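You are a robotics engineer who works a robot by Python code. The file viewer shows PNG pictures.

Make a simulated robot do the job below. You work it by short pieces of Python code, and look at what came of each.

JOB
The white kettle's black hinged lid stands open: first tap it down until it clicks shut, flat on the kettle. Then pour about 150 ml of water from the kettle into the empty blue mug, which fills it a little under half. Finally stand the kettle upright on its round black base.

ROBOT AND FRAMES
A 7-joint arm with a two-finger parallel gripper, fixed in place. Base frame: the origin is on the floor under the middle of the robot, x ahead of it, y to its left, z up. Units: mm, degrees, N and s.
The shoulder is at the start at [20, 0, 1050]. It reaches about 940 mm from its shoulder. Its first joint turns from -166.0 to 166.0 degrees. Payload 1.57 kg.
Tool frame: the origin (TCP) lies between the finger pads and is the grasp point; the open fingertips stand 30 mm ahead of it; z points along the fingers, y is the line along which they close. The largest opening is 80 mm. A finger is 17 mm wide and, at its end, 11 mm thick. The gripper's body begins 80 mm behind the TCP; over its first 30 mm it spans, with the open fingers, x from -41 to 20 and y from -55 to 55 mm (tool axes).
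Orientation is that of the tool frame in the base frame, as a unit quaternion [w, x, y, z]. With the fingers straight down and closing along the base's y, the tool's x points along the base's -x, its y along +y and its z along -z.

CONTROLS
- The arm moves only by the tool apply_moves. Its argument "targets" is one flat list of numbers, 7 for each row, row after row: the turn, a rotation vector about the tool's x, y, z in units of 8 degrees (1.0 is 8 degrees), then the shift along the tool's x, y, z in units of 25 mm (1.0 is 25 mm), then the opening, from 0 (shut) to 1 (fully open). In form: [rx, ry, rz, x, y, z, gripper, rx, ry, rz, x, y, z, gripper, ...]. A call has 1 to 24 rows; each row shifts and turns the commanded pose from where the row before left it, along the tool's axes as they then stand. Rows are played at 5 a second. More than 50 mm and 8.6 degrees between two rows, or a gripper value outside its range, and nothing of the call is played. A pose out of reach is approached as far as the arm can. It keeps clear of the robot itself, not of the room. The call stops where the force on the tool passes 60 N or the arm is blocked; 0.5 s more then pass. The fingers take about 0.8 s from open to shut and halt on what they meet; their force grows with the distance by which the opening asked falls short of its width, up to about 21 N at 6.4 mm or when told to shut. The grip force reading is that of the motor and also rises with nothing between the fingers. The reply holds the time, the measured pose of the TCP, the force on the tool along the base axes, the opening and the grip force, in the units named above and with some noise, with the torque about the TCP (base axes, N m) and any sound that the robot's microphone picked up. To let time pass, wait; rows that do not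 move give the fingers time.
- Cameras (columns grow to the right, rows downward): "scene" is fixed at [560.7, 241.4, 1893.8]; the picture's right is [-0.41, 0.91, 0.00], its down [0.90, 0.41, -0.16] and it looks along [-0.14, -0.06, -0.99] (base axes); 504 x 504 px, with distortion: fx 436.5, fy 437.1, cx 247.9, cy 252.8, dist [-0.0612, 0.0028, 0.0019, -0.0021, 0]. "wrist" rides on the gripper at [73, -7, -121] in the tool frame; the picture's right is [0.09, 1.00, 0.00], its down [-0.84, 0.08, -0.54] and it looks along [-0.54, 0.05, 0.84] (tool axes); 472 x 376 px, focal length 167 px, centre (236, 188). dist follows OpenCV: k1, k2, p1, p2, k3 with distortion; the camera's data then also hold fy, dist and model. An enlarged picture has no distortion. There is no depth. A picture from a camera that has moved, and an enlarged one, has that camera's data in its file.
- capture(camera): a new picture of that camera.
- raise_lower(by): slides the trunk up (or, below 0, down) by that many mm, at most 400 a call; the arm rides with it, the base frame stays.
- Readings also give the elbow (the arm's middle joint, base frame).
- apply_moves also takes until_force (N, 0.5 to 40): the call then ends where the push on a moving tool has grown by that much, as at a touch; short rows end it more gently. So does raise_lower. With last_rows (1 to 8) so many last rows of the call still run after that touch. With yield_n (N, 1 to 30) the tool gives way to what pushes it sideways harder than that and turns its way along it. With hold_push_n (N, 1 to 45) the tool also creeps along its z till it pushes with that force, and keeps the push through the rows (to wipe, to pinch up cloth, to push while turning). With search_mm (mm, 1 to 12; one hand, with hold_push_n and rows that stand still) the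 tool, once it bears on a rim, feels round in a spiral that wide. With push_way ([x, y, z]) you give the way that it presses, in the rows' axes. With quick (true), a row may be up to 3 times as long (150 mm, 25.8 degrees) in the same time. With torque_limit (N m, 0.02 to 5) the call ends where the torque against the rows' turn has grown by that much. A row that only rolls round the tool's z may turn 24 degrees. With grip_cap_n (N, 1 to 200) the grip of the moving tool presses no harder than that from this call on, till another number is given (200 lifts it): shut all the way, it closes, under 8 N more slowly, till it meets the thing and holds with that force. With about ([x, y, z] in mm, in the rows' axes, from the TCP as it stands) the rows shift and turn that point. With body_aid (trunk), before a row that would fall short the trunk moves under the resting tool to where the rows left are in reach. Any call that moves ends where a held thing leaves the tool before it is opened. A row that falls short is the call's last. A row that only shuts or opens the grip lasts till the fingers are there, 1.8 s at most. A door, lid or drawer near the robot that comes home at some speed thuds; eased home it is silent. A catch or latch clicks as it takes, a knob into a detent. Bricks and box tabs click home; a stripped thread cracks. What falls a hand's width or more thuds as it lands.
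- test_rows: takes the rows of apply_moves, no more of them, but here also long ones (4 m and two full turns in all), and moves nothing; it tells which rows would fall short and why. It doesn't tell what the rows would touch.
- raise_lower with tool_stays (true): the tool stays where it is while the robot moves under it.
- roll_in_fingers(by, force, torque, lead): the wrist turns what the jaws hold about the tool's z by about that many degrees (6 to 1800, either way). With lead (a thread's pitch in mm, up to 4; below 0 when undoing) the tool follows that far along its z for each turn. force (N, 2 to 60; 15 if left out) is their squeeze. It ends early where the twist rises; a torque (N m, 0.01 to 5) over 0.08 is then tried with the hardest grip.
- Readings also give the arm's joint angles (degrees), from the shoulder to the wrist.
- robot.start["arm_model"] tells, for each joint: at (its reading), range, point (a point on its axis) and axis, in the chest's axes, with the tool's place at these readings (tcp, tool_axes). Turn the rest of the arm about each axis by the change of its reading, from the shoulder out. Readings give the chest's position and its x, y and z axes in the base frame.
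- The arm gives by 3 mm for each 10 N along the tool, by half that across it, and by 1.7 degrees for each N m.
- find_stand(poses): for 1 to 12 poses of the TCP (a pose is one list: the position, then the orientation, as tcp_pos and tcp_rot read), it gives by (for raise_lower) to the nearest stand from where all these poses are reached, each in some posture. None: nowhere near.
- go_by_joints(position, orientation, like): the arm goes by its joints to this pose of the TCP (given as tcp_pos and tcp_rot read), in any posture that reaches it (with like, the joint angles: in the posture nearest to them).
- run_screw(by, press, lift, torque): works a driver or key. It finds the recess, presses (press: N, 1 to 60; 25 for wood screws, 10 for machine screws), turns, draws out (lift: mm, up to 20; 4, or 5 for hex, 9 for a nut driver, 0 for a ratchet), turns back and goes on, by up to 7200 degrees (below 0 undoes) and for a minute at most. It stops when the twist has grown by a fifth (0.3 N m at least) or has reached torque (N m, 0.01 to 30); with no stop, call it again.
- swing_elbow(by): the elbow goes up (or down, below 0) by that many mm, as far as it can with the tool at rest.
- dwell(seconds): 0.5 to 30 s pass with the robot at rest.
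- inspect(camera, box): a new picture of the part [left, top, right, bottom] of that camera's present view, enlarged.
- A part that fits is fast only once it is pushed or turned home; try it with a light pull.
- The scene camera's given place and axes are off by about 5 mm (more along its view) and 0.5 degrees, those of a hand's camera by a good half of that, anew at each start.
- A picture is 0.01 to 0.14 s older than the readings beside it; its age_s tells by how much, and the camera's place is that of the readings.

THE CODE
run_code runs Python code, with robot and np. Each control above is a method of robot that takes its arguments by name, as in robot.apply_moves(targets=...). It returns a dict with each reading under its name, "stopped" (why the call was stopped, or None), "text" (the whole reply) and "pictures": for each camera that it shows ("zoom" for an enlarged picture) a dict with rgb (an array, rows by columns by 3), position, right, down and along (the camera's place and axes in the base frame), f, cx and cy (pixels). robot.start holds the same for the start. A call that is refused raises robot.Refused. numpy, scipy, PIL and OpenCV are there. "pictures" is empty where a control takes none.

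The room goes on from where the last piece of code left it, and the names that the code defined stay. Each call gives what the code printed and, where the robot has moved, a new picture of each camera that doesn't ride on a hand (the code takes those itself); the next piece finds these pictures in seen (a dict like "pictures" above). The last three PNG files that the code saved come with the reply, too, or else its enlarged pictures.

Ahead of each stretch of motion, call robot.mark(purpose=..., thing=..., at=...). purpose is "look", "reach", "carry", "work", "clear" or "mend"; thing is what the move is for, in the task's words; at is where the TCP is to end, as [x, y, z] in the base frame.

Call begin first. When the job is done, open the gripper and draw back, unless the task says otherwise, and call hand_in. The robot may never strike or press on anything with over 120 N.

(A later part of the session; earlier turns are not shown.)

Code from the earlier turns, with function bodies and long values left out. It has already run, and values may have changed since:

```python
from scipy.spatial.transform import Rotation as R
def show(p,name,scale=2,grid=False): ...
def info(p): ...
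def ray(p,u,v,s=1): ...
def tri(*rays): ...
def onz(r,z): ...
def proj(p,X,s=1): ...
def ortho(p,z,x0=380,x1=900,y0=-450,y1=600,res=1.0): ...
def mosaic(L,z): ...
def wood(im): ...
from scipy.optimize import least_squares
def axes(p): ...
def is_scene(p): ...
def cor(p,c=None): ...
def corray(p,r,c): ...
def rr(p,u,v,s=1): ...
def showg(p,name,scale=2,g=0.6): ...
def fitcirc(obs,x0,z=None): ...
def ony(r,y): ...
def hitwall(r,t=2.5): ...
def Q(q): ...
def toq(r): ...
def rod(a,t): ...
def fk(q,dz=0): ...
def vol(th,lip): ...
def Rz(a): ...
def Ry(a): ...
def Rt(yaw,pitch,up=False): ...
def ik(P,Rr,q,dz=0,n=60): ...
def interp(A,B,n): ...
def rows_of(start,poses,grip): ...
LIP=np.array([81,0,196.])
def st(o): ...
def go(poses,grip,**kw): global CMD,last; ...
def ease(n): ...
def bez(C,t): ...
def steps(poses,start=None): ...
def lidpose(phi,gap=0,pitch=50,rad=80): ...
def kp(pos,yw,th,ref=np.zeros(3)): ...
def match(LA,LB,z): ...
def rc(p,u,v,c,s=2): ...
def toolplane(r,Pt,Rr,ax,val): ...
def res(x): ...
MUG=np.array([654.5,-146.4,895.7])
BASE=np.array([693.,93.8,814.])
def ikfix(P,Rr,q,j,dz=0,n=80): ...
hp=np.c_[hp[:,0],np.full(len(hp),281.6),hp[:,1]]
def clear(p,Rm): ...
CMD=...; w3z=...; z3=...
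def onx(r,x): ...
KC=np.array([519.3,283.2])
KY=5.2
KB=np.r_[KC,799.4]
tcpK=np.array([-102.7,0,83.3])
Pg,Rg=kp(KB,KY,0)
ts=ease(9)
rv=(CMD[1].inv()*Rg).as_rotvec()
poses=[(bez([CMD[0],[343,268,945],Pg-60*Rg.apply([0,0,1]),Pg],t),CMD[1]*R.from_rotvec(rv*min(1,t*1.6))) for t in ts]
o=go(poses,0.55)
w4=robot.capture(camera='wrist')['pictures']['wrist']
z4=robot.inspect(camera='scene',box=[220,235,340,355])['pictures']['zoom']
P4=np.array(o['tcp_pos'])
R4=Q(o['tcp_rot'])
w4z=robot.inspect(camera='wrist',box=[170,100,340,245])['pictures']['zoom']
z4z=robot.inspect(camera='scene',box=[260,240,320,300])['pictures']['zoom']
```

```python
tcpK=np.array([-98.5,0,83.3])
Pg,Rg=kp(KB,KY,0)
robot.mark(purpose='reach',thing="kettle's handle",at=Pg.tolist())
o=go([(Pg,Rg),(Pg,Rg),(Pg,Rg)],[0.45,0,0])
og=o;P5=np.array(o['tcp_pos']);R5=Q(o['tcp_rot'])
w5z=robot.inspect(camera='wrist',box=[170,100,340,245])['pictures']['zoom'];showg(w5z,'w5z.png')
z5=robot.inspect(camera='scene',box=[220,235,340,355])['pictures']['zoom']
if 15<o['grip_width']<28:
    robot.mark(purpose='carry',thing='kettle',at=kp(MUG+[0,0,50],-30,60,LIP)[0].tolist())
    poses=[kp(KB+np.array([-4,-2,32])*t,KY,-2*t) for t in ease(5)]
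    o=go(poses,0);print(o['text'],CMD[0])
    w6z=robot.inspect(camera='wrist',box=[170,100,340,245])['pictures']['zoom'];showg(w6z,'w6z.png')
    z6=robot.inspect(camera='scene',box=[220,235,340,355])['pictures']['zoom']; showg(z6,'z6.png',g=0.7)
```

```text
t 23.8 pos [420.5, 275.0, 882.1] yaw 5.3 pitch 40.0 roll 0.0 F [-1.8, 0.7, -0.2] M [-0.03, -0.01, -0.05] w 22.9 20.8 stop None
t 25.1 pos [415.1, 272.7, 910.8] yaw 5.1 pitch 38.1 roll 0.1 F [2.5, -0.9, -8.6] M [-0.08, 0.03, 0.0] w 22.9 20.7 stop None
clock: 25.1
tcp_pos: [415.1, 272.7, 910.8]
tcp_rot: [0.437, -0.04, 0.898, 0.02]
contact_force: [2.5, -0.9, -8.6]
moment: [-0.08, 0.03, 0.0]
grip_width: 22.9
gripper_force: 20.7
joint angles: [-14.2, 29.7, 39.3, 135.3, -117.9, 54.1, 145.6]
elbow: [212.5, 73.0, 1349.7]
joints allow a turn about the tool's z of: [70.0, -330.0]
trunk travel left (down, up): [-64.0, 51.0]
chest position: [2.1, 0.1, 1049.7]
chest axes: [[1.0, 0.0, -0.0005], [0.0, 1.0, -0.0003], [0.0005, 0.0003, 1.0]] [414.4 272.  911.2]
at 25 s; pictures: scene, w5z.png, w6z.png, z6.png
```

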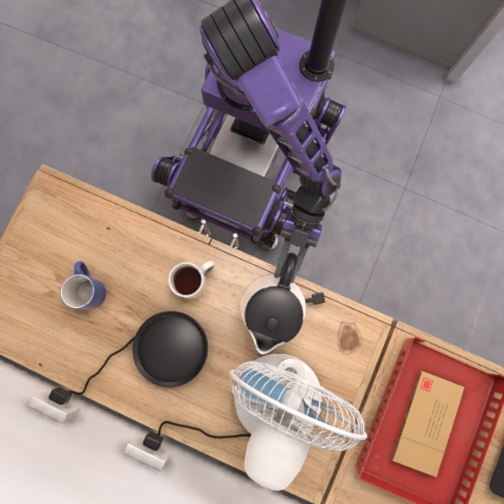

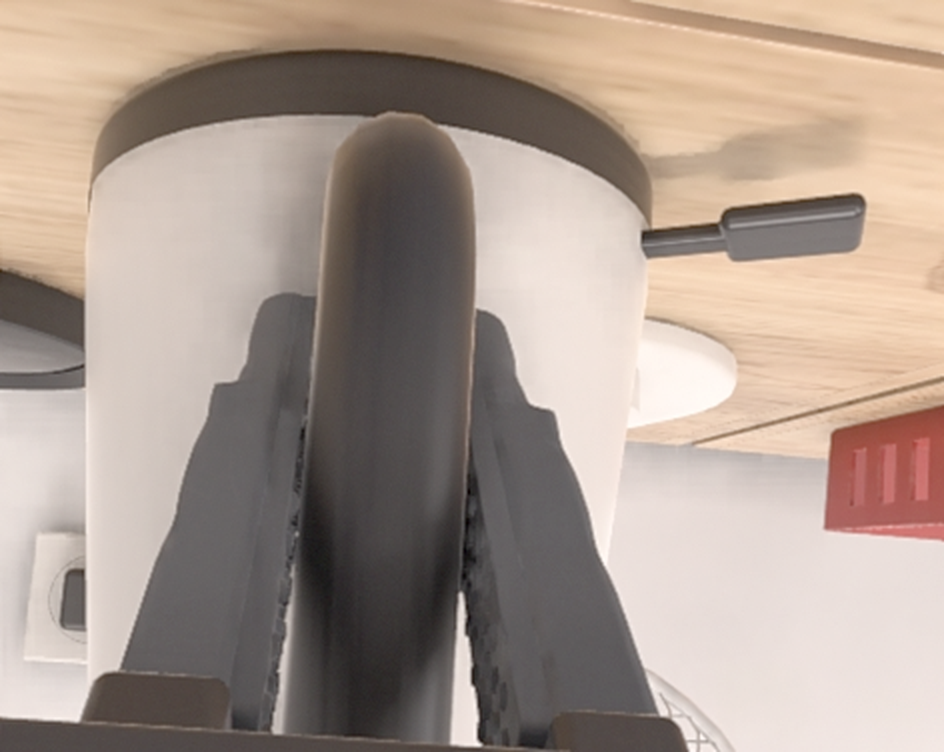

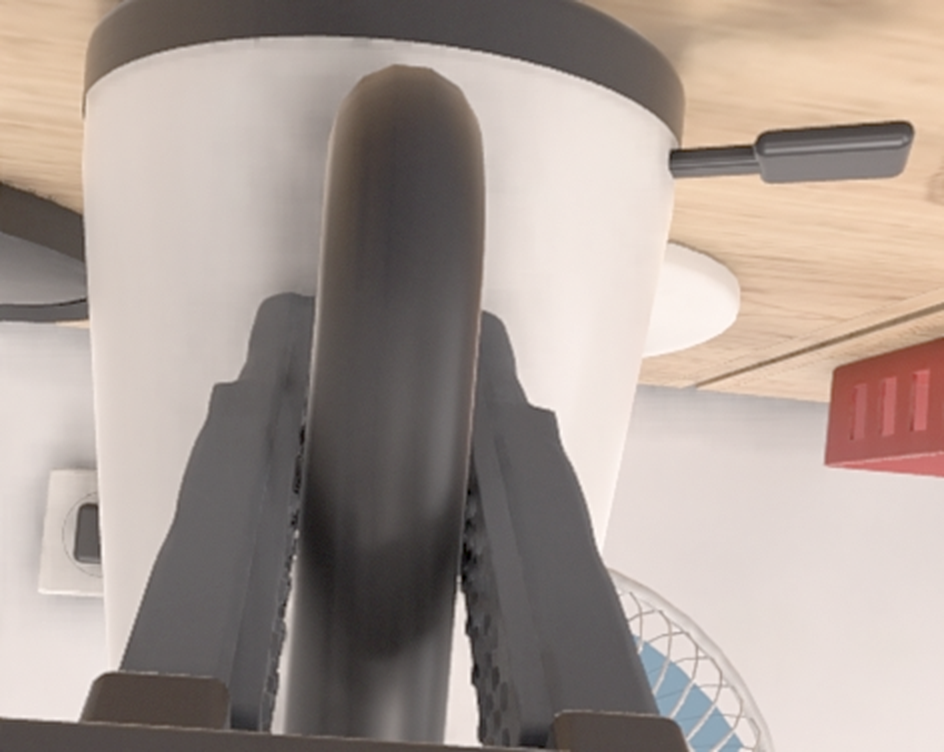

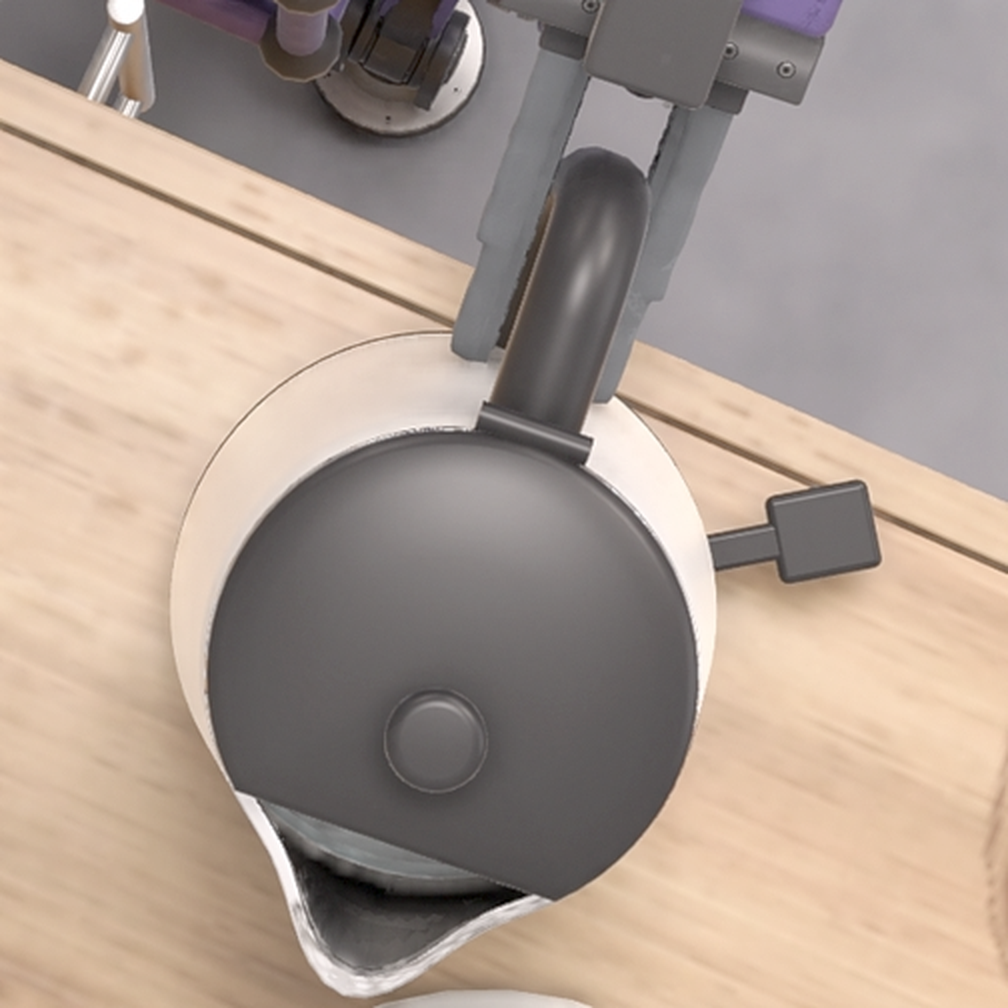

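```python
RK0=Rz(KY)
def toK(X): return RK0.inv().apply(X-KB)
FE={'knob':toK(onz(rr(z3,449,703,2),1020)),'spout':toK(onz(rr(z3,366,977,2),995.4)),'lidR':toK(onz(rr(z3,246,767,2),998)),'lidL':toK(onz(rr(z3,564,877,2),998)),'hinge':toK(onz(rr(z3,542,413,2),999))}
a=tri(rr(z4,838,542,2),rr(w4z,854,208,2));b=tri(rr(z4,741,560,2),rr(w4z,717,222,2));print(a,b)
FE['swo']=toK(onz(rr(z3,838,542,2),822));FE['swi']=toK(onz(rr(z3,741,560,2),822));FE['swc']=toK(onz(rr(z3,799,593,2),823))
# wrist features, set on the same vertical edges
def near_vert(r,xy):
    o_,d=r;t=(xy-o_[:2])@d[:2]/(d[:2]@d[:2]);return o_+t*d
FE['wswo']=toK(near_vert(rr(w4z,854,205,2),(KB+RK0.apply(FE['swo']))[:2]))
FE['wroot']=toK(near_vert(rr(w4z,637,251,2),onz(rr(z3,690,611,2),820)[:2]))
print({k:v.round(1).tolist() for k,v in FE.items()})
print('seam',fitcirc([(w4z,2,[(110,175),(160,147),(240,130),(320,126),(450,138),(540,166),(610,203)])],[519,283,80],799.4+13))
def fitK(obs,x0):
    def f(x):
        Rk=Rz(x[3])*Ry(x[4])*R.from_euler('x',x[5],degrees=True);r=[]
        for p,k,u,v in obs:
            o_,d=rr(p,u,v,2);r+=list(np.cross(x[:3]+Rk.apply(FE[k])-o_,d))
        return r+[x[5]*0.3]
    s_=least_squares(f,x0);return s_.x,np.abs(s_.fun).max()
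x6,e=fitK([(z6,'knob',435,741),(z6,'spout',346,997),(z6,'lidR',235,791),(z6,'lidL',561,902),(z6,'hinge',535,432),(z6,'swo',865,480),(z6,'swi',765,498),(w6z,'wswo',912,123),(w6z,'wroot',670,164)],[510,283,810,5,8,0]);print(x6,e)
def relK(x,o):
    Rk=Rz(x[3])*Ry(x[4])*R.from_euler('x',x[5],degrees=True)
    t=Rk.inv().apply(np.array(o['tcp_pos'])-x[:3]);Rr=Rk.inv()*Q(o['tcp_rot']);z=Rr.apply([0,0,1])
    print('tcpK',t,'pitch',round(np.degrees(np.arctan2(-z[2],z[0])),1),'tip corner',t+Rr.apply([-8.5,0,24]),'front edge z',(x[:3]+Rk.apply([78,0,0]))[2].round(1));return t,Rr
relK(x6,o)
x5,e=fitK([(w5z,'wswo',864,195),(w5z,'wroot',643,244),(z5,'knob',449,703),(z5,'spout',366,977),(z5,'swo',838,542)],[510,283,810,5,8,0]);print(x5,e);relK(x5,og)
showg(z5,'z5.png',g=0.7)
w6=robot.capture(camera='wrist');print(w6['text']);show(w6['pictures']['wrist'],'w6.png')
```

```text
(array([437.4, 379.1, 817.1]), [0.1, 0.1]) (array([453.6, 355.6, 816.9]), [0.3, 0.3])
{'knob': [13.2, -1.0, 220.6], 'spout': [80.9, 1.8, 196.0], 'lidR': [43.0, -41.5, 198.6], 'lidL': [43.1, 39.4, 198.6], 'hinge': [-61.4, -0.3, 199.6], 'swo': [-72.5, 102.4, 22.6], 'swi': [-58.4, 77.1, 22.6], 'swc': [-54.6, 95.9, 23.6], 'wswo': [-72.8, 102.9, 17.0], 'wroot': [-39.1, 66.4, 18.3]}
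seam (array([517.5, 280.2,  77. ]), array([-0.1,  0.1, -0.1, -0.1,  0.4, -0.5,  0.2]))
[498.3 280.  811.7   5.    8.   -0.1] 1.8138658181777387
tcpK [-96.5  -0.1  86.4] pitch 30.1 tip corner [-71.5  -0.1  81.7] front edge z 800.8
[519.6 283.2 800.6   5.3  -0.1   0. ] 0.1994794170744285
tcpK [-99.3   1.   81.6] pitch 40.1 tip corner [-75.5   1.   72.6] front edge z 800.7
taken
at 25 s; pictures: z5.png, w6.png
```

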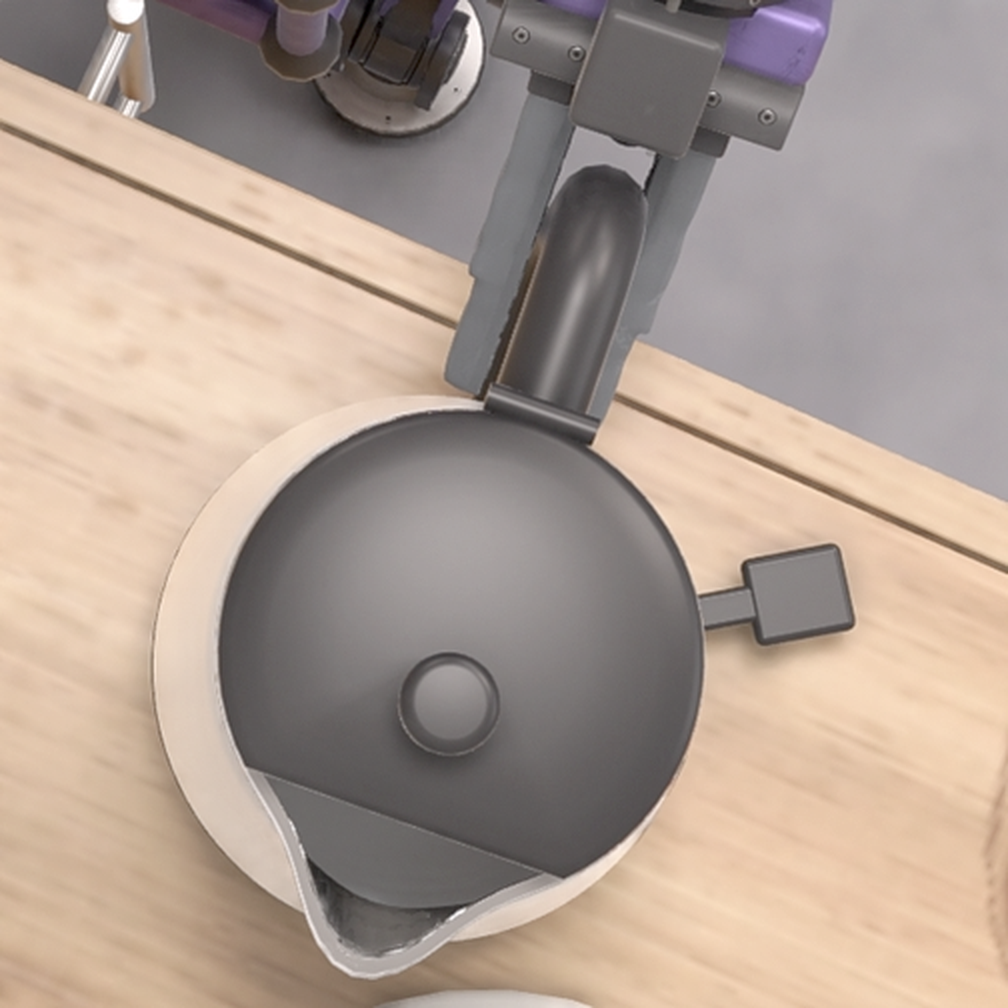

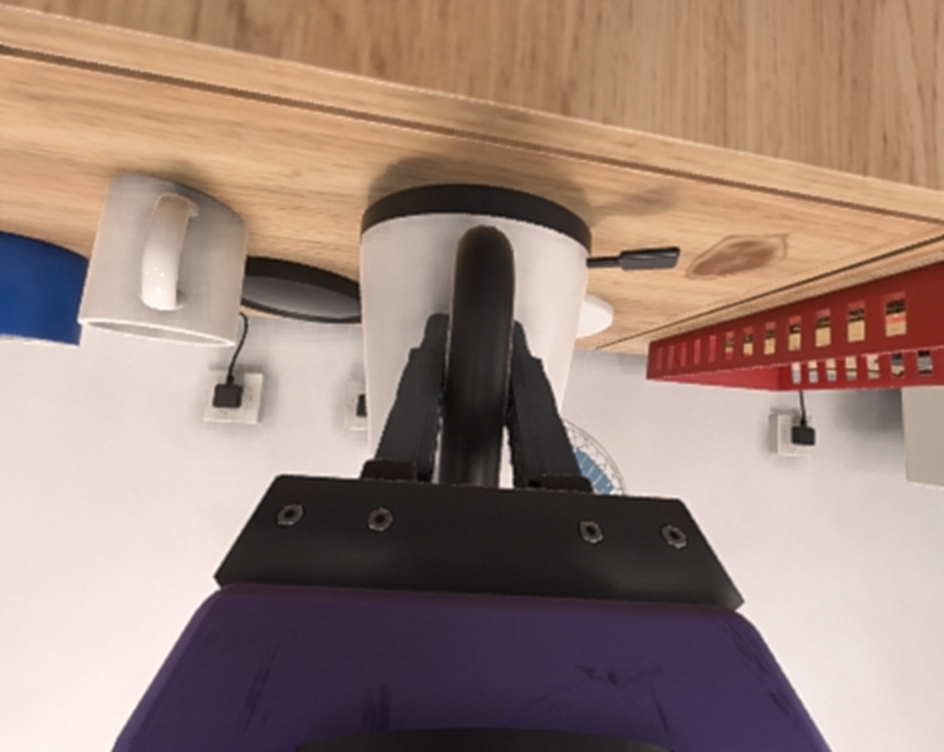

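```python
FEdge=x6[:3]+(Rz(x6[3])*Ry(x6[4])).apply([78,0,0])
KY2=5.1;KB2=FEdge-Rz(KY2).apply([78,0,0]);KB2[2]=800.;print(KB2)
al=51
def setgrip(a,corner):
    global al,tcpK
    al=a;tcpK=np.array(corner,float)-Rt(0,a).apply([-8.5,0,24])
setgrip(51,[-71.3,0,87.5]);print(tcpK)
HK=np.c_[hp[:,0]-523.4,np.zeros(len(hp)),hp[:,2]-799.4]
Ht=Rt(0,al).inv().apply(HK-tcpK);k=Ht[:,2].argmin();print('handle nearest palm',Ht[k]-[0,0,11.5]);print('on pad',Ht[abs(Ht[:,0])<8.5][[0,-1]],HK[abs(Ht[:,0])<8.5][[0,-1]])
for yaw in (-25,-35,-45,-55,-65):
  for th in (76,80,84):
    W=[kp(KB2,KY2,0),kp(KB2+[0,0,110],KY2,0),kp([530,120,930],yaw/2,10),kp(MUG+[0,0,60],yaw,60,LIP),kp(MUG+[0,0,25],yaw,70,LIP),kp(MUG+[0,0,22],yaw,th,LIP),kp(MUG+[0,0,60],yaw,60,LIP),kp([600,0,920],yaw,10),kp(BASE+[0,0,100],-30,0),kp(BASE,-30,0)]
    print(yaw,th,robot.test_rows(targets=rows_of(CMD,W,0.))['text'][:130])
```

```text
[497.5 279.8 800. ]
[-93.    0.  100.8]
handle nearest palm [-28.4   0.  -79.6]
on pad [[  6.5   0.  -39.9]
 [ -6.6   0.  -55.2]] [[-123.1    0.   127.7]
 [-122.6    0.   147.9]]
-25 76 would fall short: row 6 (row 6: joint 6 at its end (1 is at the shoulder); short by 6.0 mm and 2.0 degrees; another posture of the
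-25 80 would fall short: row 6 (row 6: joint 6 at its end (1 is at the shoulder); short by 20.0 mm and 6.0 degrees; another posture of th
-25 84 would fall short: row 6, 7 (row 6: joint 6 at its end (1 is at the shoulder); short by 33.0 mm and 10.0 degrees; another posture o
-35 76 every row is in reach
-35 80 would fall short: row 6 (row 6: joint 6 at its end (1 is at the shoulder); short by 15.0 mm and 4.0 degrees; another posture of th
-35 84 would fall short: row 6, 7 (row 6: joint 6 at its end (1 is at the shoulder); short by 27.0 mm and 9.0 degrees; another posture of
-45 76 every row is in reach
-45 80 would fall short: row 6 (row 6: joint 6 at its end (1 is at the shoulder); short by 8.0 mm and 3.0 degrees; another posture of the
-45 84 would fall short: row 6 (row 6: joint 6 at its end (1 is at the shoulder); short by 21.0 mm and 7.0 degrees; another posture of th
-55 76 every row is in reach
-55 80 every row is in reach
-55 84 would fall short: row 6 (row 6: joint 6 at its end (1 is at the shoulder); short by 11.0 mm and 4.0 degrees; another posture of th
-65 76 every row is in reach
-65 80 every row is in reach
-65 84 every row is in reach
at 25 s; pictures: scene
```

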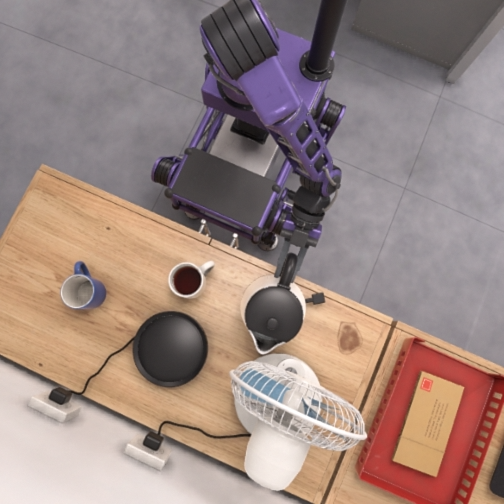

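```python
Pg,Rg=kp(KB2,KY2,0)
robot.mark(purpose='mend',thing="kettle's handle",at=Pg.tolist())
pivT=np.array([0,0,-29.5]);piv0=CMD[0]+CMD[1].apply(pivT)
arm=(Rz(KY2)*Ry(8.0)).inv().apply(piv0-FEdge)
poses=[]
for t in ease(6):
    r=Rt(KY,38+2*t);poses.append((FEdge+(Rz(KY2)*Ry(8*(1-t))).apply(arm)-r.apply(pivT)-[0,0,0.5*t],r))
o=go(poses,0)
w7z=robot.inspect(camera='wrist',box=[170,100,340,245])['pictures']['zoom'];showg(w7z,'w7z.png')
z7=robot.inspect(camera='scene',box=[220,230,340,350])['pictures']['zoom']; showg(z7,'z7.png',g=0.7)
```

```text
t 26.6 pos [397.7, 271.5, 884.6] yaw 5.3 pitch 39.2 roll -0.1 F [0.8, 0.1, -1.8] M [-0.09, -0.11, -0.12] w 22.8 21.1 stop None
at 27 s; pictures: scene, w7z.png, z7.png
```

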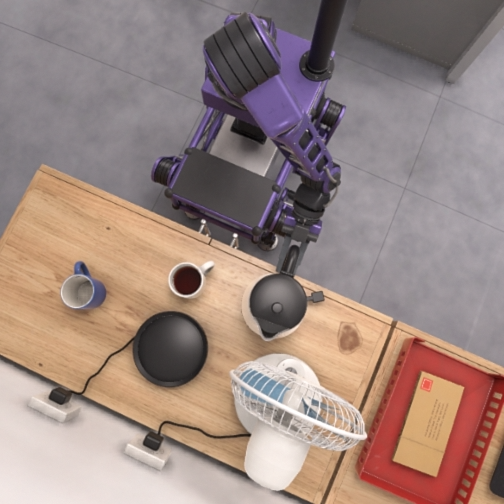

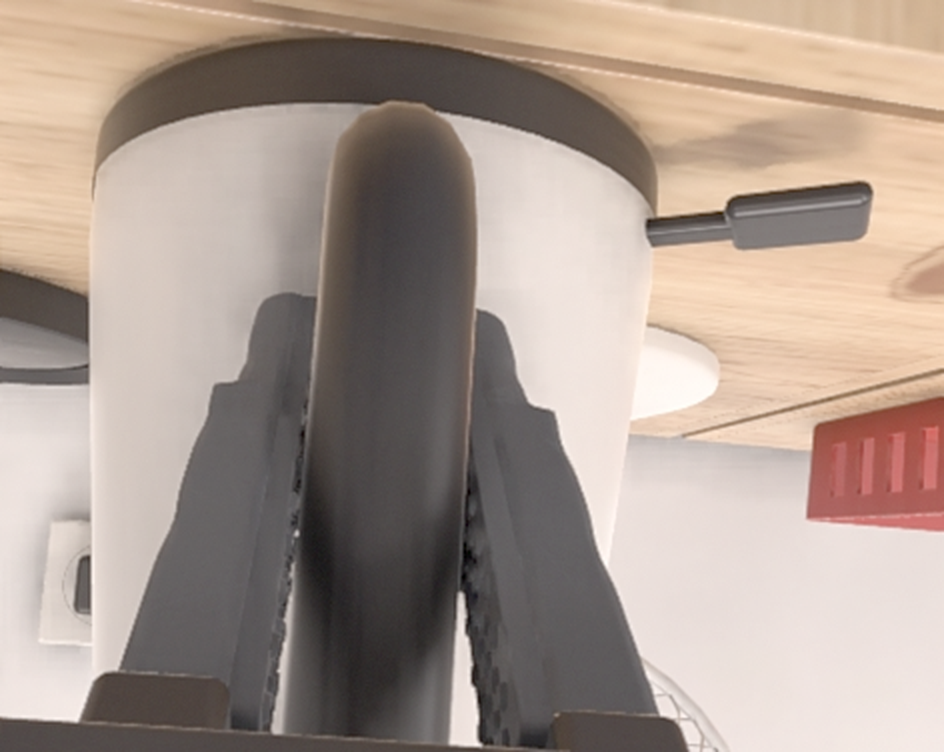

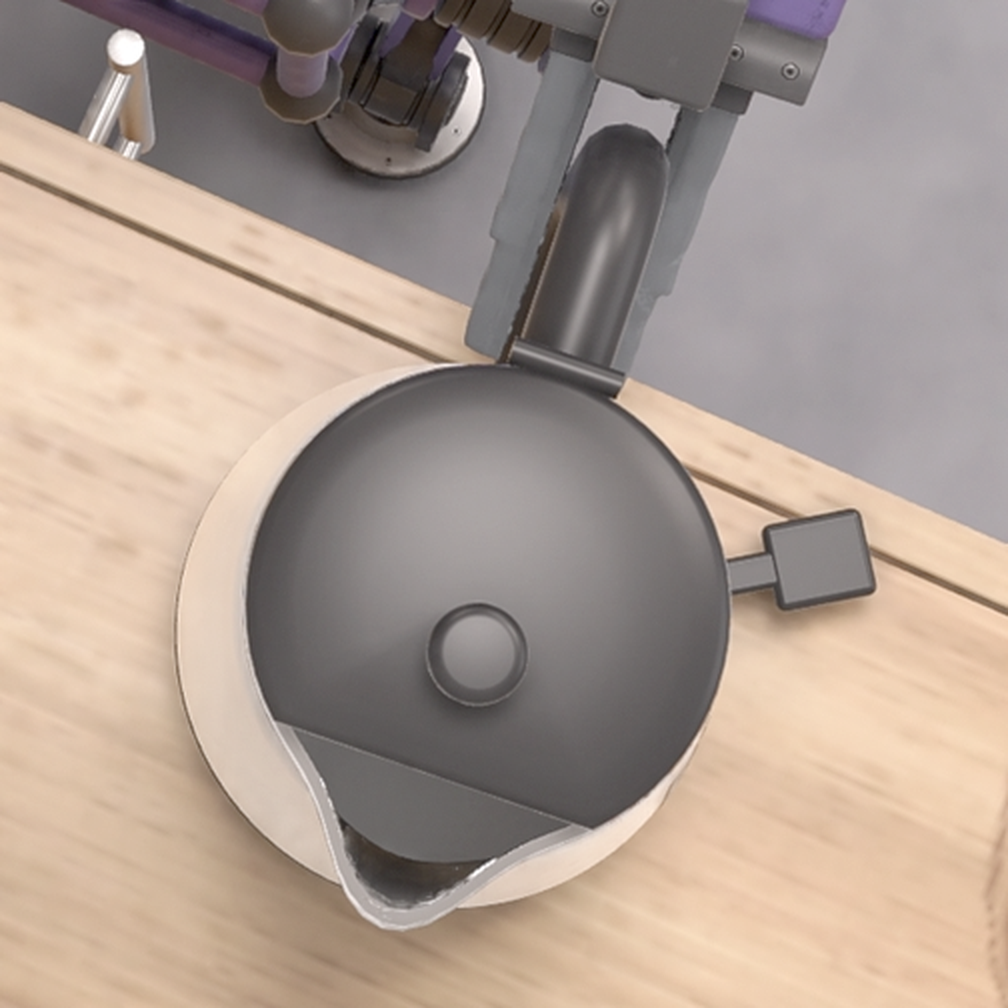

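```python
x7,e=fitK([(z7,'knob',477,654),(z7,'spout',390,931),(z7,'lidR',273,719),(z7,'lidL',592,830),(z7,'hinge',570,367),(z7,'swo',859,508),(z7,'swi',762,525),(w7z,'wswo',872,184),(w7z,'wroot',648,233)],[510,283,810,5,8,0]);print(x7,e);relK(x7,o)
KB2=np.r_[x7[:2],800.5];KY2=x7[3]
setgrip(51,[-71.8,0,88.5])
Pg,Rg=kp(KB2,KY2,0);Pg=Pg+[0,0.5,0];print(Pg)
poses=[CMD]+[(CMD[0]+(Pg-CMD[0])*t,Rt(KY2,40+11*t)) for t in ease(5)]
o=go(poses,0.42)
w8z=robot.inspect(camera='wrist',box=[170,100,340,245])['pictures']['zoom'];showg(w8z,'w8z.png')
z8=robot.inspect(camera='scene',box=[262,230,322,290])['pictures']['zoom']; showg(z8,'z8.png',g=0.7)
```

```text
[496.  279.9 802.2   5.    0.4  -0.1] 0.6314221300449354
tcpK [-99.2  -0.   81.8] pitch 38.9 tip corner [-75.2   0.1  73.3] front edge z 801.7
[402.9 272.3 902.3]
t 29.3 pos [402.3, 271.4, 902.9] yaw 5.0 pitch 51.1 roll 0.1 F [-0.1, -0.1, -0.3] M [-0.02, 0.02, -0.02] w 33.9 0.0 stop None
at 29 s; pictures: scene, w8z.png, z8.png
```

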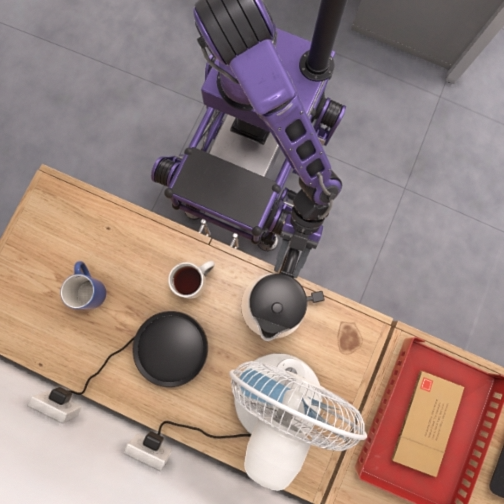

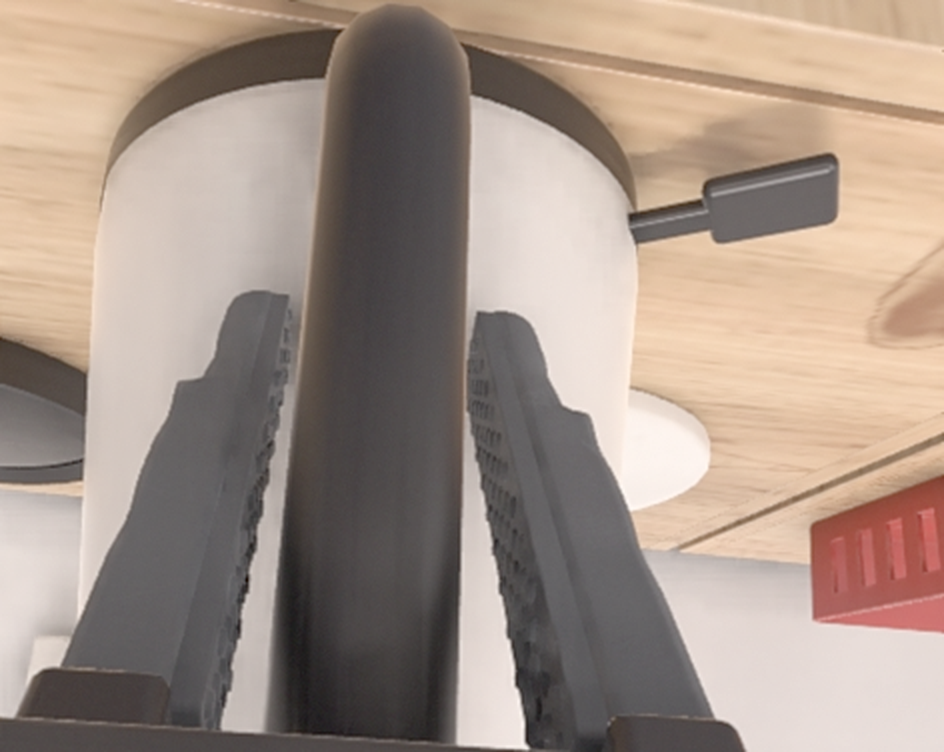

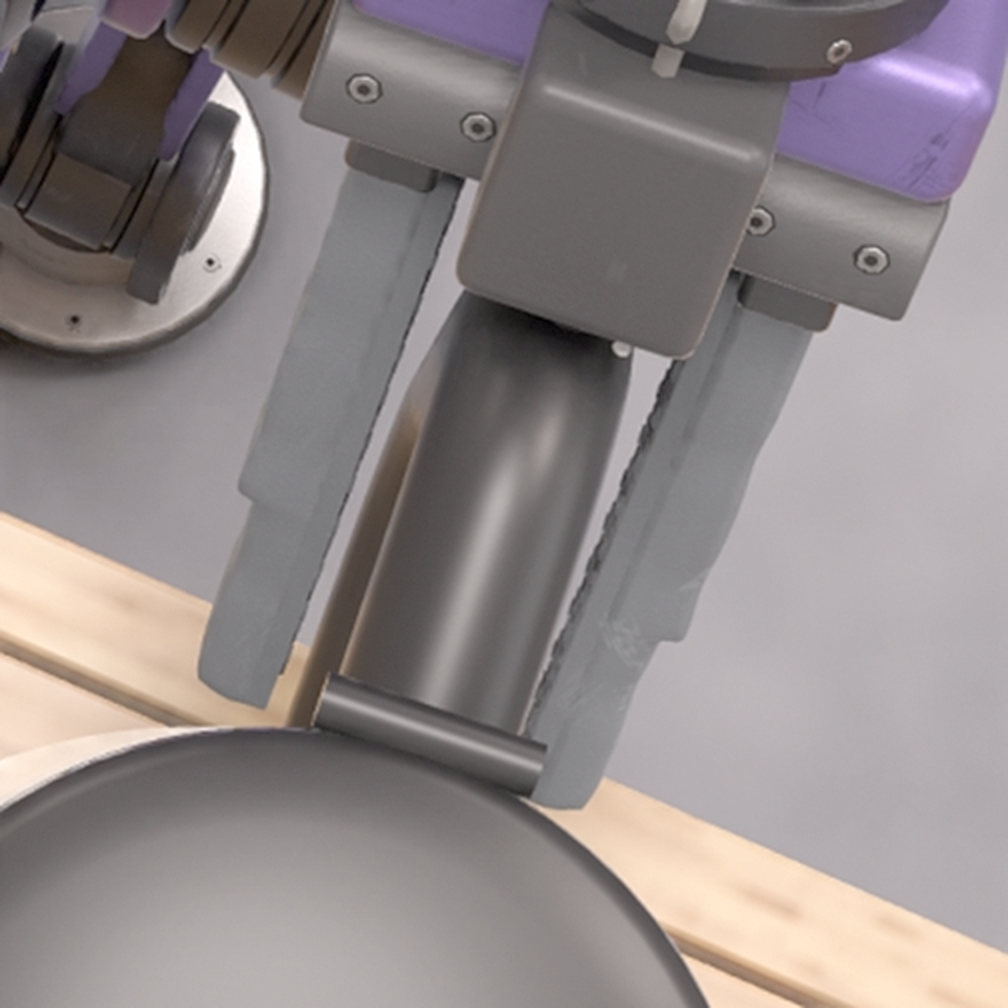

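```python
setgrip(51,[-70.0,0,88.5])
Pg,Rg=kp(KB2,KY2,0);Pg=Pg+[0,0.5,0]
o=go([(Pg,Rg),(Pg,Rg),(Pg,Rg)],[0.35,0,0])
og=o
w9z=robot.inspect(camera='wrist',box=[170,90,340,235])['pictures']['zoom'];showg(w9z,'w9z.png')
if 15<o['grip_width']<28:
    robot.mark(purpose='carry',thing='kettle',at=kp(MUG+[0,0,50],-50,60,LIP)[0].tolist())
    poses=[(Pg+np.array([3,0,28])*t,Rt(KY2,51-6*t)) for t in ease(6)]
    o=go(poses+[poses[-1]]*3,0);print(o['text'],CMD[0])
    wAz=robot.inspect(camera='wrist',box=[170,90,340,235])['pictures']['zoom'];showg(wAz,'wAz.png')
    zA=robot.inspect(camera='scene',box=[220,230,340,350])['pictures']['zoom']; showg(zA,'zA.png',g=0.7)
```

```text
t 30.2 pos [403.3, 272.0, 902.8] yaw 5.0 pitch 51.1 roll 0.1 F [-1.6, -0.1, 2.9] M [0.14, -0.09, 0.0] w 23.1 21.2 stop None
t 32.8 pos [407.1, 272.6, 928.8] yaw 5.0 pitch 45.5 roll -0.1 F [1.3, 0.5, -10.1] M [-0.07, 0.19, -0.03] w 23.1 20.8 stop None
clock: 32.8
tcp_pos: [407.1, 272.6, 928.8]
tcp_rot: [0.378, -0.041, 0.925, 0.016]
contact_force: [1.3, 0.5, -10.1]
mean force: [1.28, 0.23, -10.36]
moment: [-0.07, 0.19, -0.03]
grip_width: 23.1
gripper_force: 20.8
joint angles: [-11.2, 23.3, 41.5, 133.1, -103.4, 43.3, 132.4]
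elbow: [178.3, 56.4, 1367.9]
joints allow a turn about the tool's z of: [40.0, -310.0]
trunk travel left (down, up): [-64.0, 51.0]
chest position: [2.1, 0.1, 1049.7]
chest axes: [[1.0, 0.0, -0.0005], [0.0, 1.0, -0.0003], [0.0005, 0.0003, 1.0]] [407.7 272.4 930.3]
at 33 s; pictures: scene, w9z.png, wAz.png, zA.png
```

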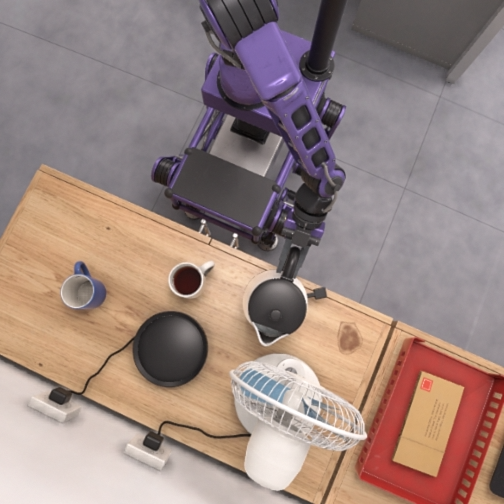

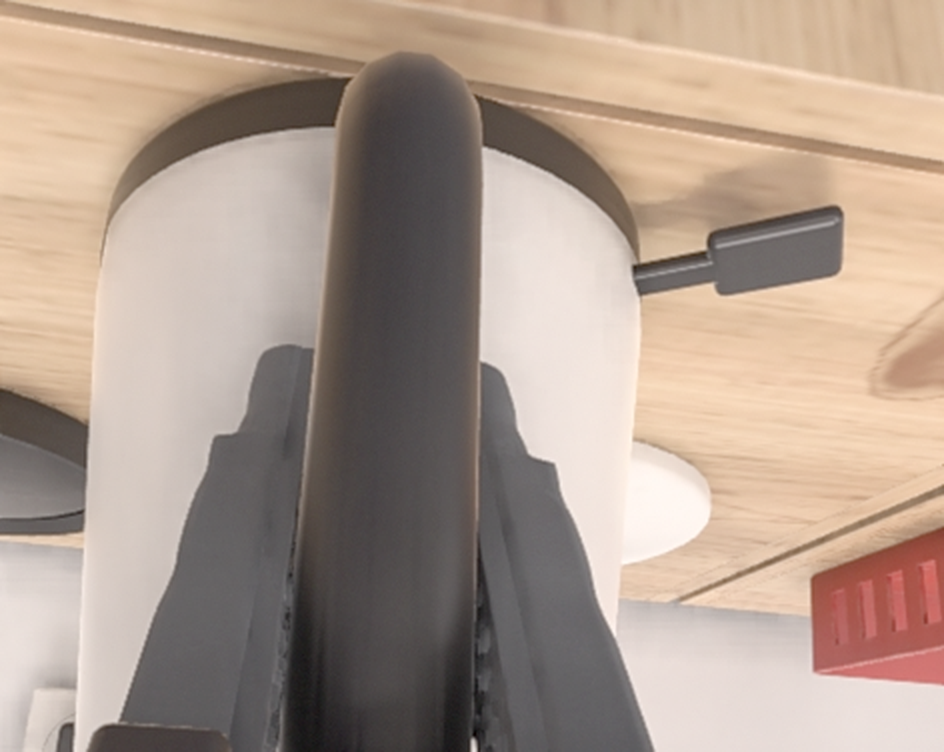

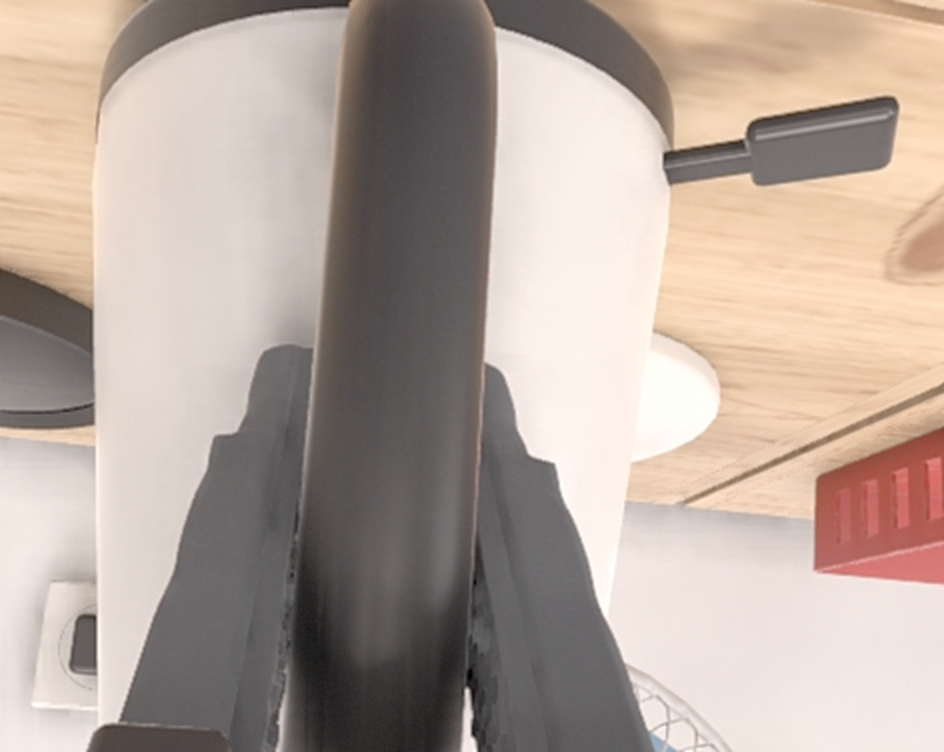

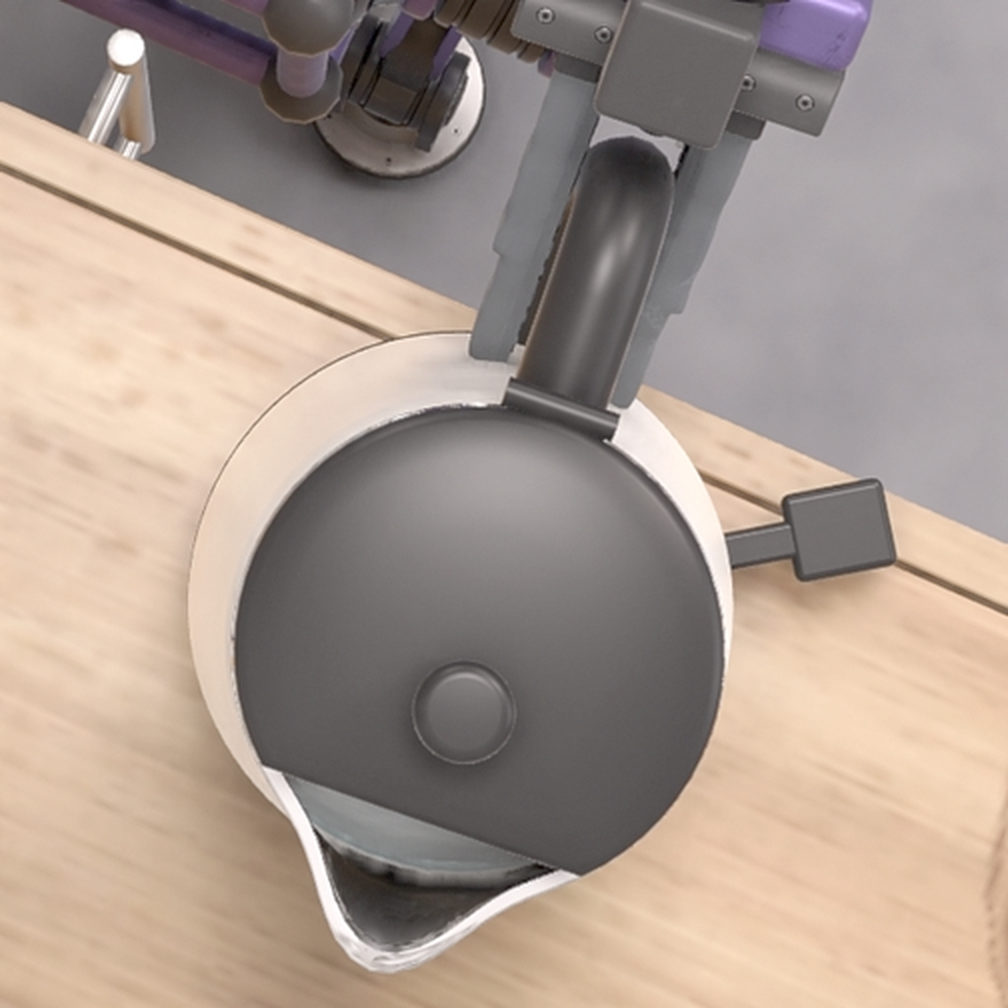

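```python
oA=o
xA,e=fitK([(zA,'knob',464,712),(zA,'spout',374,973),(zA,'lidR',261,765),(zA,'lidL',586,877),(zA,'hinge',564,409),(zA,'swo',881,478),(zA,'swi',781,495),(wAz,'wswo',898,98),(wAz,'wroot',664,168)],[510,283,810,5,8,0]);print(xA,e);tA,RA=relK(xA,o)
x9,e=fitK([(z7,'knob',477,654),(z7,'spout',390,931),(z7,'lidR',273,719),(z7,'lidL',592,830),(z7,'hinge',570,367),(z7,'swo',859,508),(z7,'swi',762,525),(w9z,'wswo',842,208),(w9z,'wroot',634,280)],[510,283,810,5,8,0]);print(x9,e);t9,R9=relK(x9,og)
for z_ in (24,-40,-50,-60): print(z_,t9+R9.apply([0,0,z_]),tA+RA.apply([0,0,z_]))
```

```text
[484.4 279.  810.    4.7   7.1  -0.5] 1.4324736764762491
tcpK [-91.6  -0.9 108.3] pitch 38.5 tip corner [-67.5  -0.7 100. ] front edge z 800.4
[496.2 279.4 802.3   5.    0.3  -0.3] 0.5989181161906352
tcpK [-93.8   0.1  99.9] pitch 50.7 tip corner [-72.    0.2  86.7] front edge z 801.9
24 [-78.6   0.2  81.3] [-72.8  -0.7  93.4]
-40 [-119.1   -0.1  130.9] [-122.9   -1.2  133.2]
-50 [-125.4   -0.1  138.6] [-130.7   -1.2  139.4]
-60 [-131.8   -0.2  146.4] [-138.6   -1.3  145.7]
at 33 s; pictures: none, as the robot has not moved
```

```python
FEdge=xA[:3]+(Rz(xA[3])*Ry(xA[4])).apply([78,0,0])
KY3=4.8;KB3=FEdge-Rz(KY3).apply([79,0,0]);KB3[2]=801.;print(KB3)
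def mk(tK,RK_):
    def kp_(pos,yw,th,ref=np.zeros(3),phi=0):
        Rk=Rz(yw)*Ry(th);return (np.array(pos,float)+Rk.apply(tK-ref),Rk*Ry(-phi)*RK_)
    return kp_
for up in (False,True):
  k2=mk(np.array([-122.5,5,135]),Rt(90,12,up))
  G=k2(KB3,KY3,0)
  pre=[(G[0],Rt(KY3,45)),(G[0],Rt(50,42)),G] if not up else [(np.array([335,267,960.]),Rt(KY3,55)),(np.array([375,200,940.]),Rt(80,45)*Rz(-70)),(np.array([380,205,945.]),G[1]),G]
  print('up',up,robot.test_rows(targets=rows_of(CMD,pre,0.))['text'][:130])
  for yaw in (-10,-30,-50,-70):
    W=pre+[k2(KB3+[0,0,110],KY3,0,phi=25),k2([530,120,930],yaw/2,10,phi=25),k2(MUG+[0,0,60],yaw,60,LIP),k2(MUG+[0,0,22],yaw,85,LIP),k2(MUG+[0,0,60],yaw,60,LIP),k2(BASE+[0,0,80],-70,0,phi=25),k2(BASE,-70,0,phi=25)]
    try: print('  ',yaw,robot.test_rows(targets=rows_of(CMD,W,0.))['text'][:130])
    except Exception as ex: print(ex)
```

```text
[482.8 278.8 801. ]
up False every row is in reach
   -10 every row is in reach
   -30 every row is in reach
   -50 every row is in reach
   -70 every row is in reach
up True would fall short: row 2, 3, 4 (row 2: joint 4 at its end (1 is at the shoulder); short by 61.0 mm and 102.0 degrees; another postu
   -10 would fall short: row 2, 3, 4, 5 (row 2: joint 4 at its end (1 is at the shoulder); short by 61.0 mm and 102.0 degrees; another po
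   -30 would fall short: row 2, 3, 4, 5 (row 2: joint 4 at its end (1 is at the shoulder); short by 61.0 mm and 102.0 degrees; another po
   -50 would fall short: row 2, 3, 4, 5 (row 2: joint 4 at its end (1 is at the shoulder); short by 61.0 mm and 102.0 degrees; another po
   -70 would fall short: row 2, 3, 4, 5 (row 2: joint 4 at its end (1 is at the shoulder); short by 61.0 mm and 102.0 degrees; another po
at 33 s; pictures: scene
```

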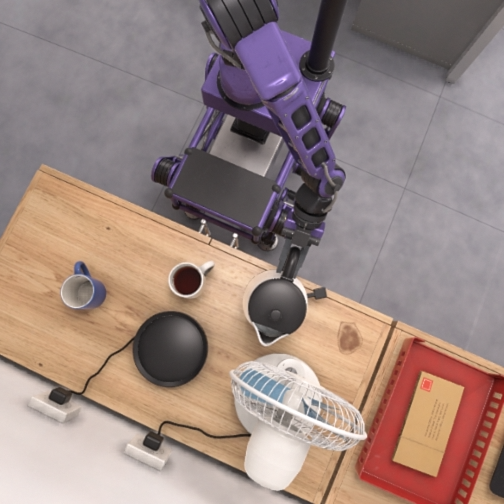

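```python
CH=np.array([2.,0,1049.7])
k2=mk(np.array([-122.5,3,135]),Rt(90,12));G=k2(KB3,KY3,0)
def selfmotion(P,Rr,q,dz=0):
    out=[]
    for sgn in (1,-1):
        qq=q.copy()
        for i in range(9):
            qq=qq.copy();qq[0]+=sgn*12*(i>0 or sgn<0);qq,e=ikfix(P,Rr,qq,0,dz)
            if e>1:break
            out.append(np.r_[qq,fk(qq,dz)[2][3]])
    return np.array(sorted(out,key=lambda a:a[0]))
for yaw in (-20,-40,-60):
    W=[(G[0],Rt(KY3,45)),(G[0],Rt(50,42)),G,k2(KB3+[0,0,110],KY3,0,phi=25),k2([530,120,930],yaw/2,10,phi=25),k2(MUG+[0,0,60],yaw,60,LIP),k2(MUG+[0,0,22],yaw,80,LIP),k2(MUG+[0,0,60],yaw,60,LIP),k2(BASE+[0,0,80],-70,0,phi=25),k2(BASE,-70,0,phi=25),k2(BASE,-70,0)]
    q=np.array(o['joint angles']);cur=CMD;print('yaw',yaw)
    for i,Wp in enumerate(W):
        for P,Rr in interp(cur,Wp,10): q,e=ik(P,Rr,q)
        cur=Wp;print(Wp[0],q.round(0),round(e,1),fk(q)[2][3].round(0),fk(q)[2][5].round(0))
        if i==6 and yaw==-40: print(selfmotion(*Wp,q).round(0))
```

```text
yaw -20
[360.5 271.5 936. ] [ -14.   19.   45.  139. -100.   46.  137.] 0.0 [ 154.   59. 1381.] [ 202.  258. 1095.]
[360.5 271.5 936. ] [  31.   27.   69.  146. -164.   24.  137.] 0.0 [ 188.  -61. 1365.] [ 253.  143. 1087.]
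[360.5 271.5 936. ] [  52.   80.   73.  130. -164.  -19.   66.] 0.0 [ 268. -261. 1099.] [379.  52. 983.]
[ 360.5  271.5 1046. ] [  58.   73.   89.  134. -164.  -15.   58.] 0.0 [ 236. -272. 1155.] [ 359.   51. 1088.]
[ 434.8  139.8 1084.2] [  77.   66.   91.  128. -159.  -28.   68.] 0.0 [ 133. -310. 1199.] [ 385.  -75. 1129.]
[ 510.3  -90.7 1101.4] [  74.   57.   65.   90. -146.  -78.  130.] 0.0 [ 138. -291. 1231.] [ 473. -311. 1125.]
[ 565.9 -110.9 1107.5] [  63.   62.   59.   73. -143.  -86.  153.] 0.0 [ 197. -279. 1200.] [ 534. -334. 1116.]
[ 510.3  -90.7 1101.4] [  74.   57.   65.   90. -146.  -78.  130.] 0.0 [ 138. -291. 1231.] [ 473. -311. 1125.]
[ 653.9  209.9 1029. ] [  33.   64.   75.  114. -163.   57.   86.] 0.0 [ 315. -149. 1200.] [ 440.  153. 1071.]
[653.9 209.9 949. ] [  15.   52.   43.  114. -164.   58.  118.] 53.6 [ 319.  -53. 1250.] [438. 154. 991.]
[653.9 209.9 949. ] [  38.   94.   84.  114. -164.   56.   86.] 60.1 [ 326. -195. 1023.] [445. 135. 997.]
yaw -40
[360.5 271.5 936. ] [ -14.   19.   45.  139. -100.   46.  137.] 0.0 [ 154.   59. 1381.] [ 202.  258. 1095.]
[360.5 271.5 936. ] [  31.   27.   69.  146. -164.   24.  137.] 0.0 [ 188.  -61. 1365.] [ 253.  143. 1087.]
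[360.5 271.5 936. ] [  52.   80.   73.  130. -164.  -19.   66.] 0.0 [ 268. -261. 1099.] [379.  52. 983.]
[ 360.5  271.5 1046. ] [  58.   73.   89.  134. -164.  -15.   58.] 0.0 [ 236. -272. 1155.] [ 359.   51. 1088.]
[ 439.7  156.1 1084.2] [  77.   67.   95.  134. -155.  -11.   68.] 0.0 [ 132. -313. 1194.] [ 353.  -47. 1129.]
[ 538.   -44.7 1101.4] [  81.   55.   73.  108. -134.  -48.  124.] 0.0 [ 102. -291. 1249.] [ 428. -239. 1125.]
[ 583.3  -82.8 1107.5] [  73.   57.   65.   94. -133.  -58.  144.] 0.0 [ 145. -287. 1232.] [ 477. -281. 1116.]
[[   1.   46.  -45.   94.  -72. -114.  132.  297.  -29. 1283.]
 [  13.   40.  -27.   94.  -82. -104.  130.  267.  -72. 1306.]
 [  25.   37.  -10.   94.  -90.  -96.  129.  243. -109. 1314.]
 [  37.   37.    7.   94.  -97.  -88.  130.  222. -144. 1315.]
 [  49.   39.   24.   94. -104.  -80.  131.  200. -181. 1308.]
 [  61.   44.   42.   94. -114.  -71.  135.  176. -225. 1288.]
 [  73.   57.   65.   94. -133.  -58.  144.  145. -287. 1232.]]
[ 538.   -44.7 1101.4] [  81.   55.   73.  108. -134.  -48.  123.] 0.0 [ 103. -291. 1250.] [ 428. -239. 1125.]
[ 653.9  209.9 1029. ] [  34.   68.   78.  114. -163.   58.   81.] 0.0 [ 320. -160. 1178.] [ 440.  153. 1071.]
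[653.9 209.9 949. ] [  15.   52.   44.  114. -164.   58.  118.] 53.6 [ 319.  -53. 1249.] [438. 154. 991.]
[653.9 209.9 949. ] [  38.   94.   84.  114. -164.   56.   86.] 60.1 [ 326. -195. 1023.] [445. 135. 997.]
yaw -60
[360.5 271.5 936. ] [ -14.   19.   45.  139. -100.   46.  137.] 0.0 [ 154.   59. 1381.] [ 202.  258. 1095.]
[360.5 271.5 936. ] [  31.   27.   69.  146. -164.   24.  137.] 0.0 [ 188.  -61. 1365.] [ 253.  143. 1087.]
[360.5 271.5 936. ] [  52.   80.   73.  130. -164.  -19.   66.] 0.0 [ 268. -261. 1099.] [379.  52. 983.]
[ 360.5  271.5 1046. ] [  58.   73.   89.  134. -164.  -15.   58.] 0.0 [ 236. -272. 1155.] [ 359.   51. 1088.]
[ 447.3  171.2 1084.2] [  74.   69.   98.  139. -153.    8.   68.] 0.0 [ 148. -312. 1182.] [ 327.  -13. 1129.]
[ 579.8  -11.  1101.4] [  82.   68.   89.  119. -117.   -8.  106.] 0.0 [ 107. -326. 1182.] [ 409. -156. 1125.]
[ 609.4  -62.3 1107.5] [  79.   61.   77.  108. -116.  -26.  128.] 0.0 [ 118. -306. 1217.] [ 442. -212. 1116.]
[ 579.8  -11.  1101.4] [  82.   68.   88.  119. -116.   -8.  105.] 0.0 [ 107. -325. 1184.] [ 409. -156. 1125.]
[ 653.9  209.9 1029. ] [  35.   72.   81.  114. -163.   59.   76.] 0.0 [ 324. -167. 1157.] [ 440.  153. 1071.]
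[653.9 209.9 949. ] [  15.   52.   44.  114. -164.   58.  118.] 53.6 [ 319.  -53. 1249.] [438. 154. 991.]
[653.9 209.9 949. ] [  38.   94.   84.  114. -164.   56.   86.] 60.1 [ 326. -195. 1023.] [445. 135. 997.]
at 33 s; pictures: none, as the robot has not moved
```

```python
robot.mark(purpose='mend',thing="kettle's handle",at=G[0].tolist())
pivT=np.array([0,0,-40.]);piv0=np.array(o['tcp_pos'])+CMD[1].apply(pivT)
arm=(Rz(KY2)*Ry(7.1)).inv().apply(piv0-FEdge)
poses=[]
for t in ease(6):
    r=Rt(KY2,45+3*t);poses.append((FEdge+(Rz(KY2)*Ry(7.1*(1-t))).apply(arm)-r.apply(pivT)-[0,0,0.5*t],r))
o=go(poses,0)
wBz=robot.inspect(camera='wrist',box=[170,90,340,235])['pictures']['zoom'];showg(wBz,'wBz.png')
zB=robot.inspect(camera='scene',box=[220,230,340,350])['pictures']['zoom']; showg(zB,'zB.png',g=0.7)
```

```text
t 34.5 pos [388.1, 272.0, 907.4] yaw 5.2 pitch 47.9 roll -0.0 F [3.4, 1.5, 3.7] M [0.04, 0.05, -0.05] w 23.1 21.6 stop None
at 34 s; pictures: scene, wBz.png, zB.png
```

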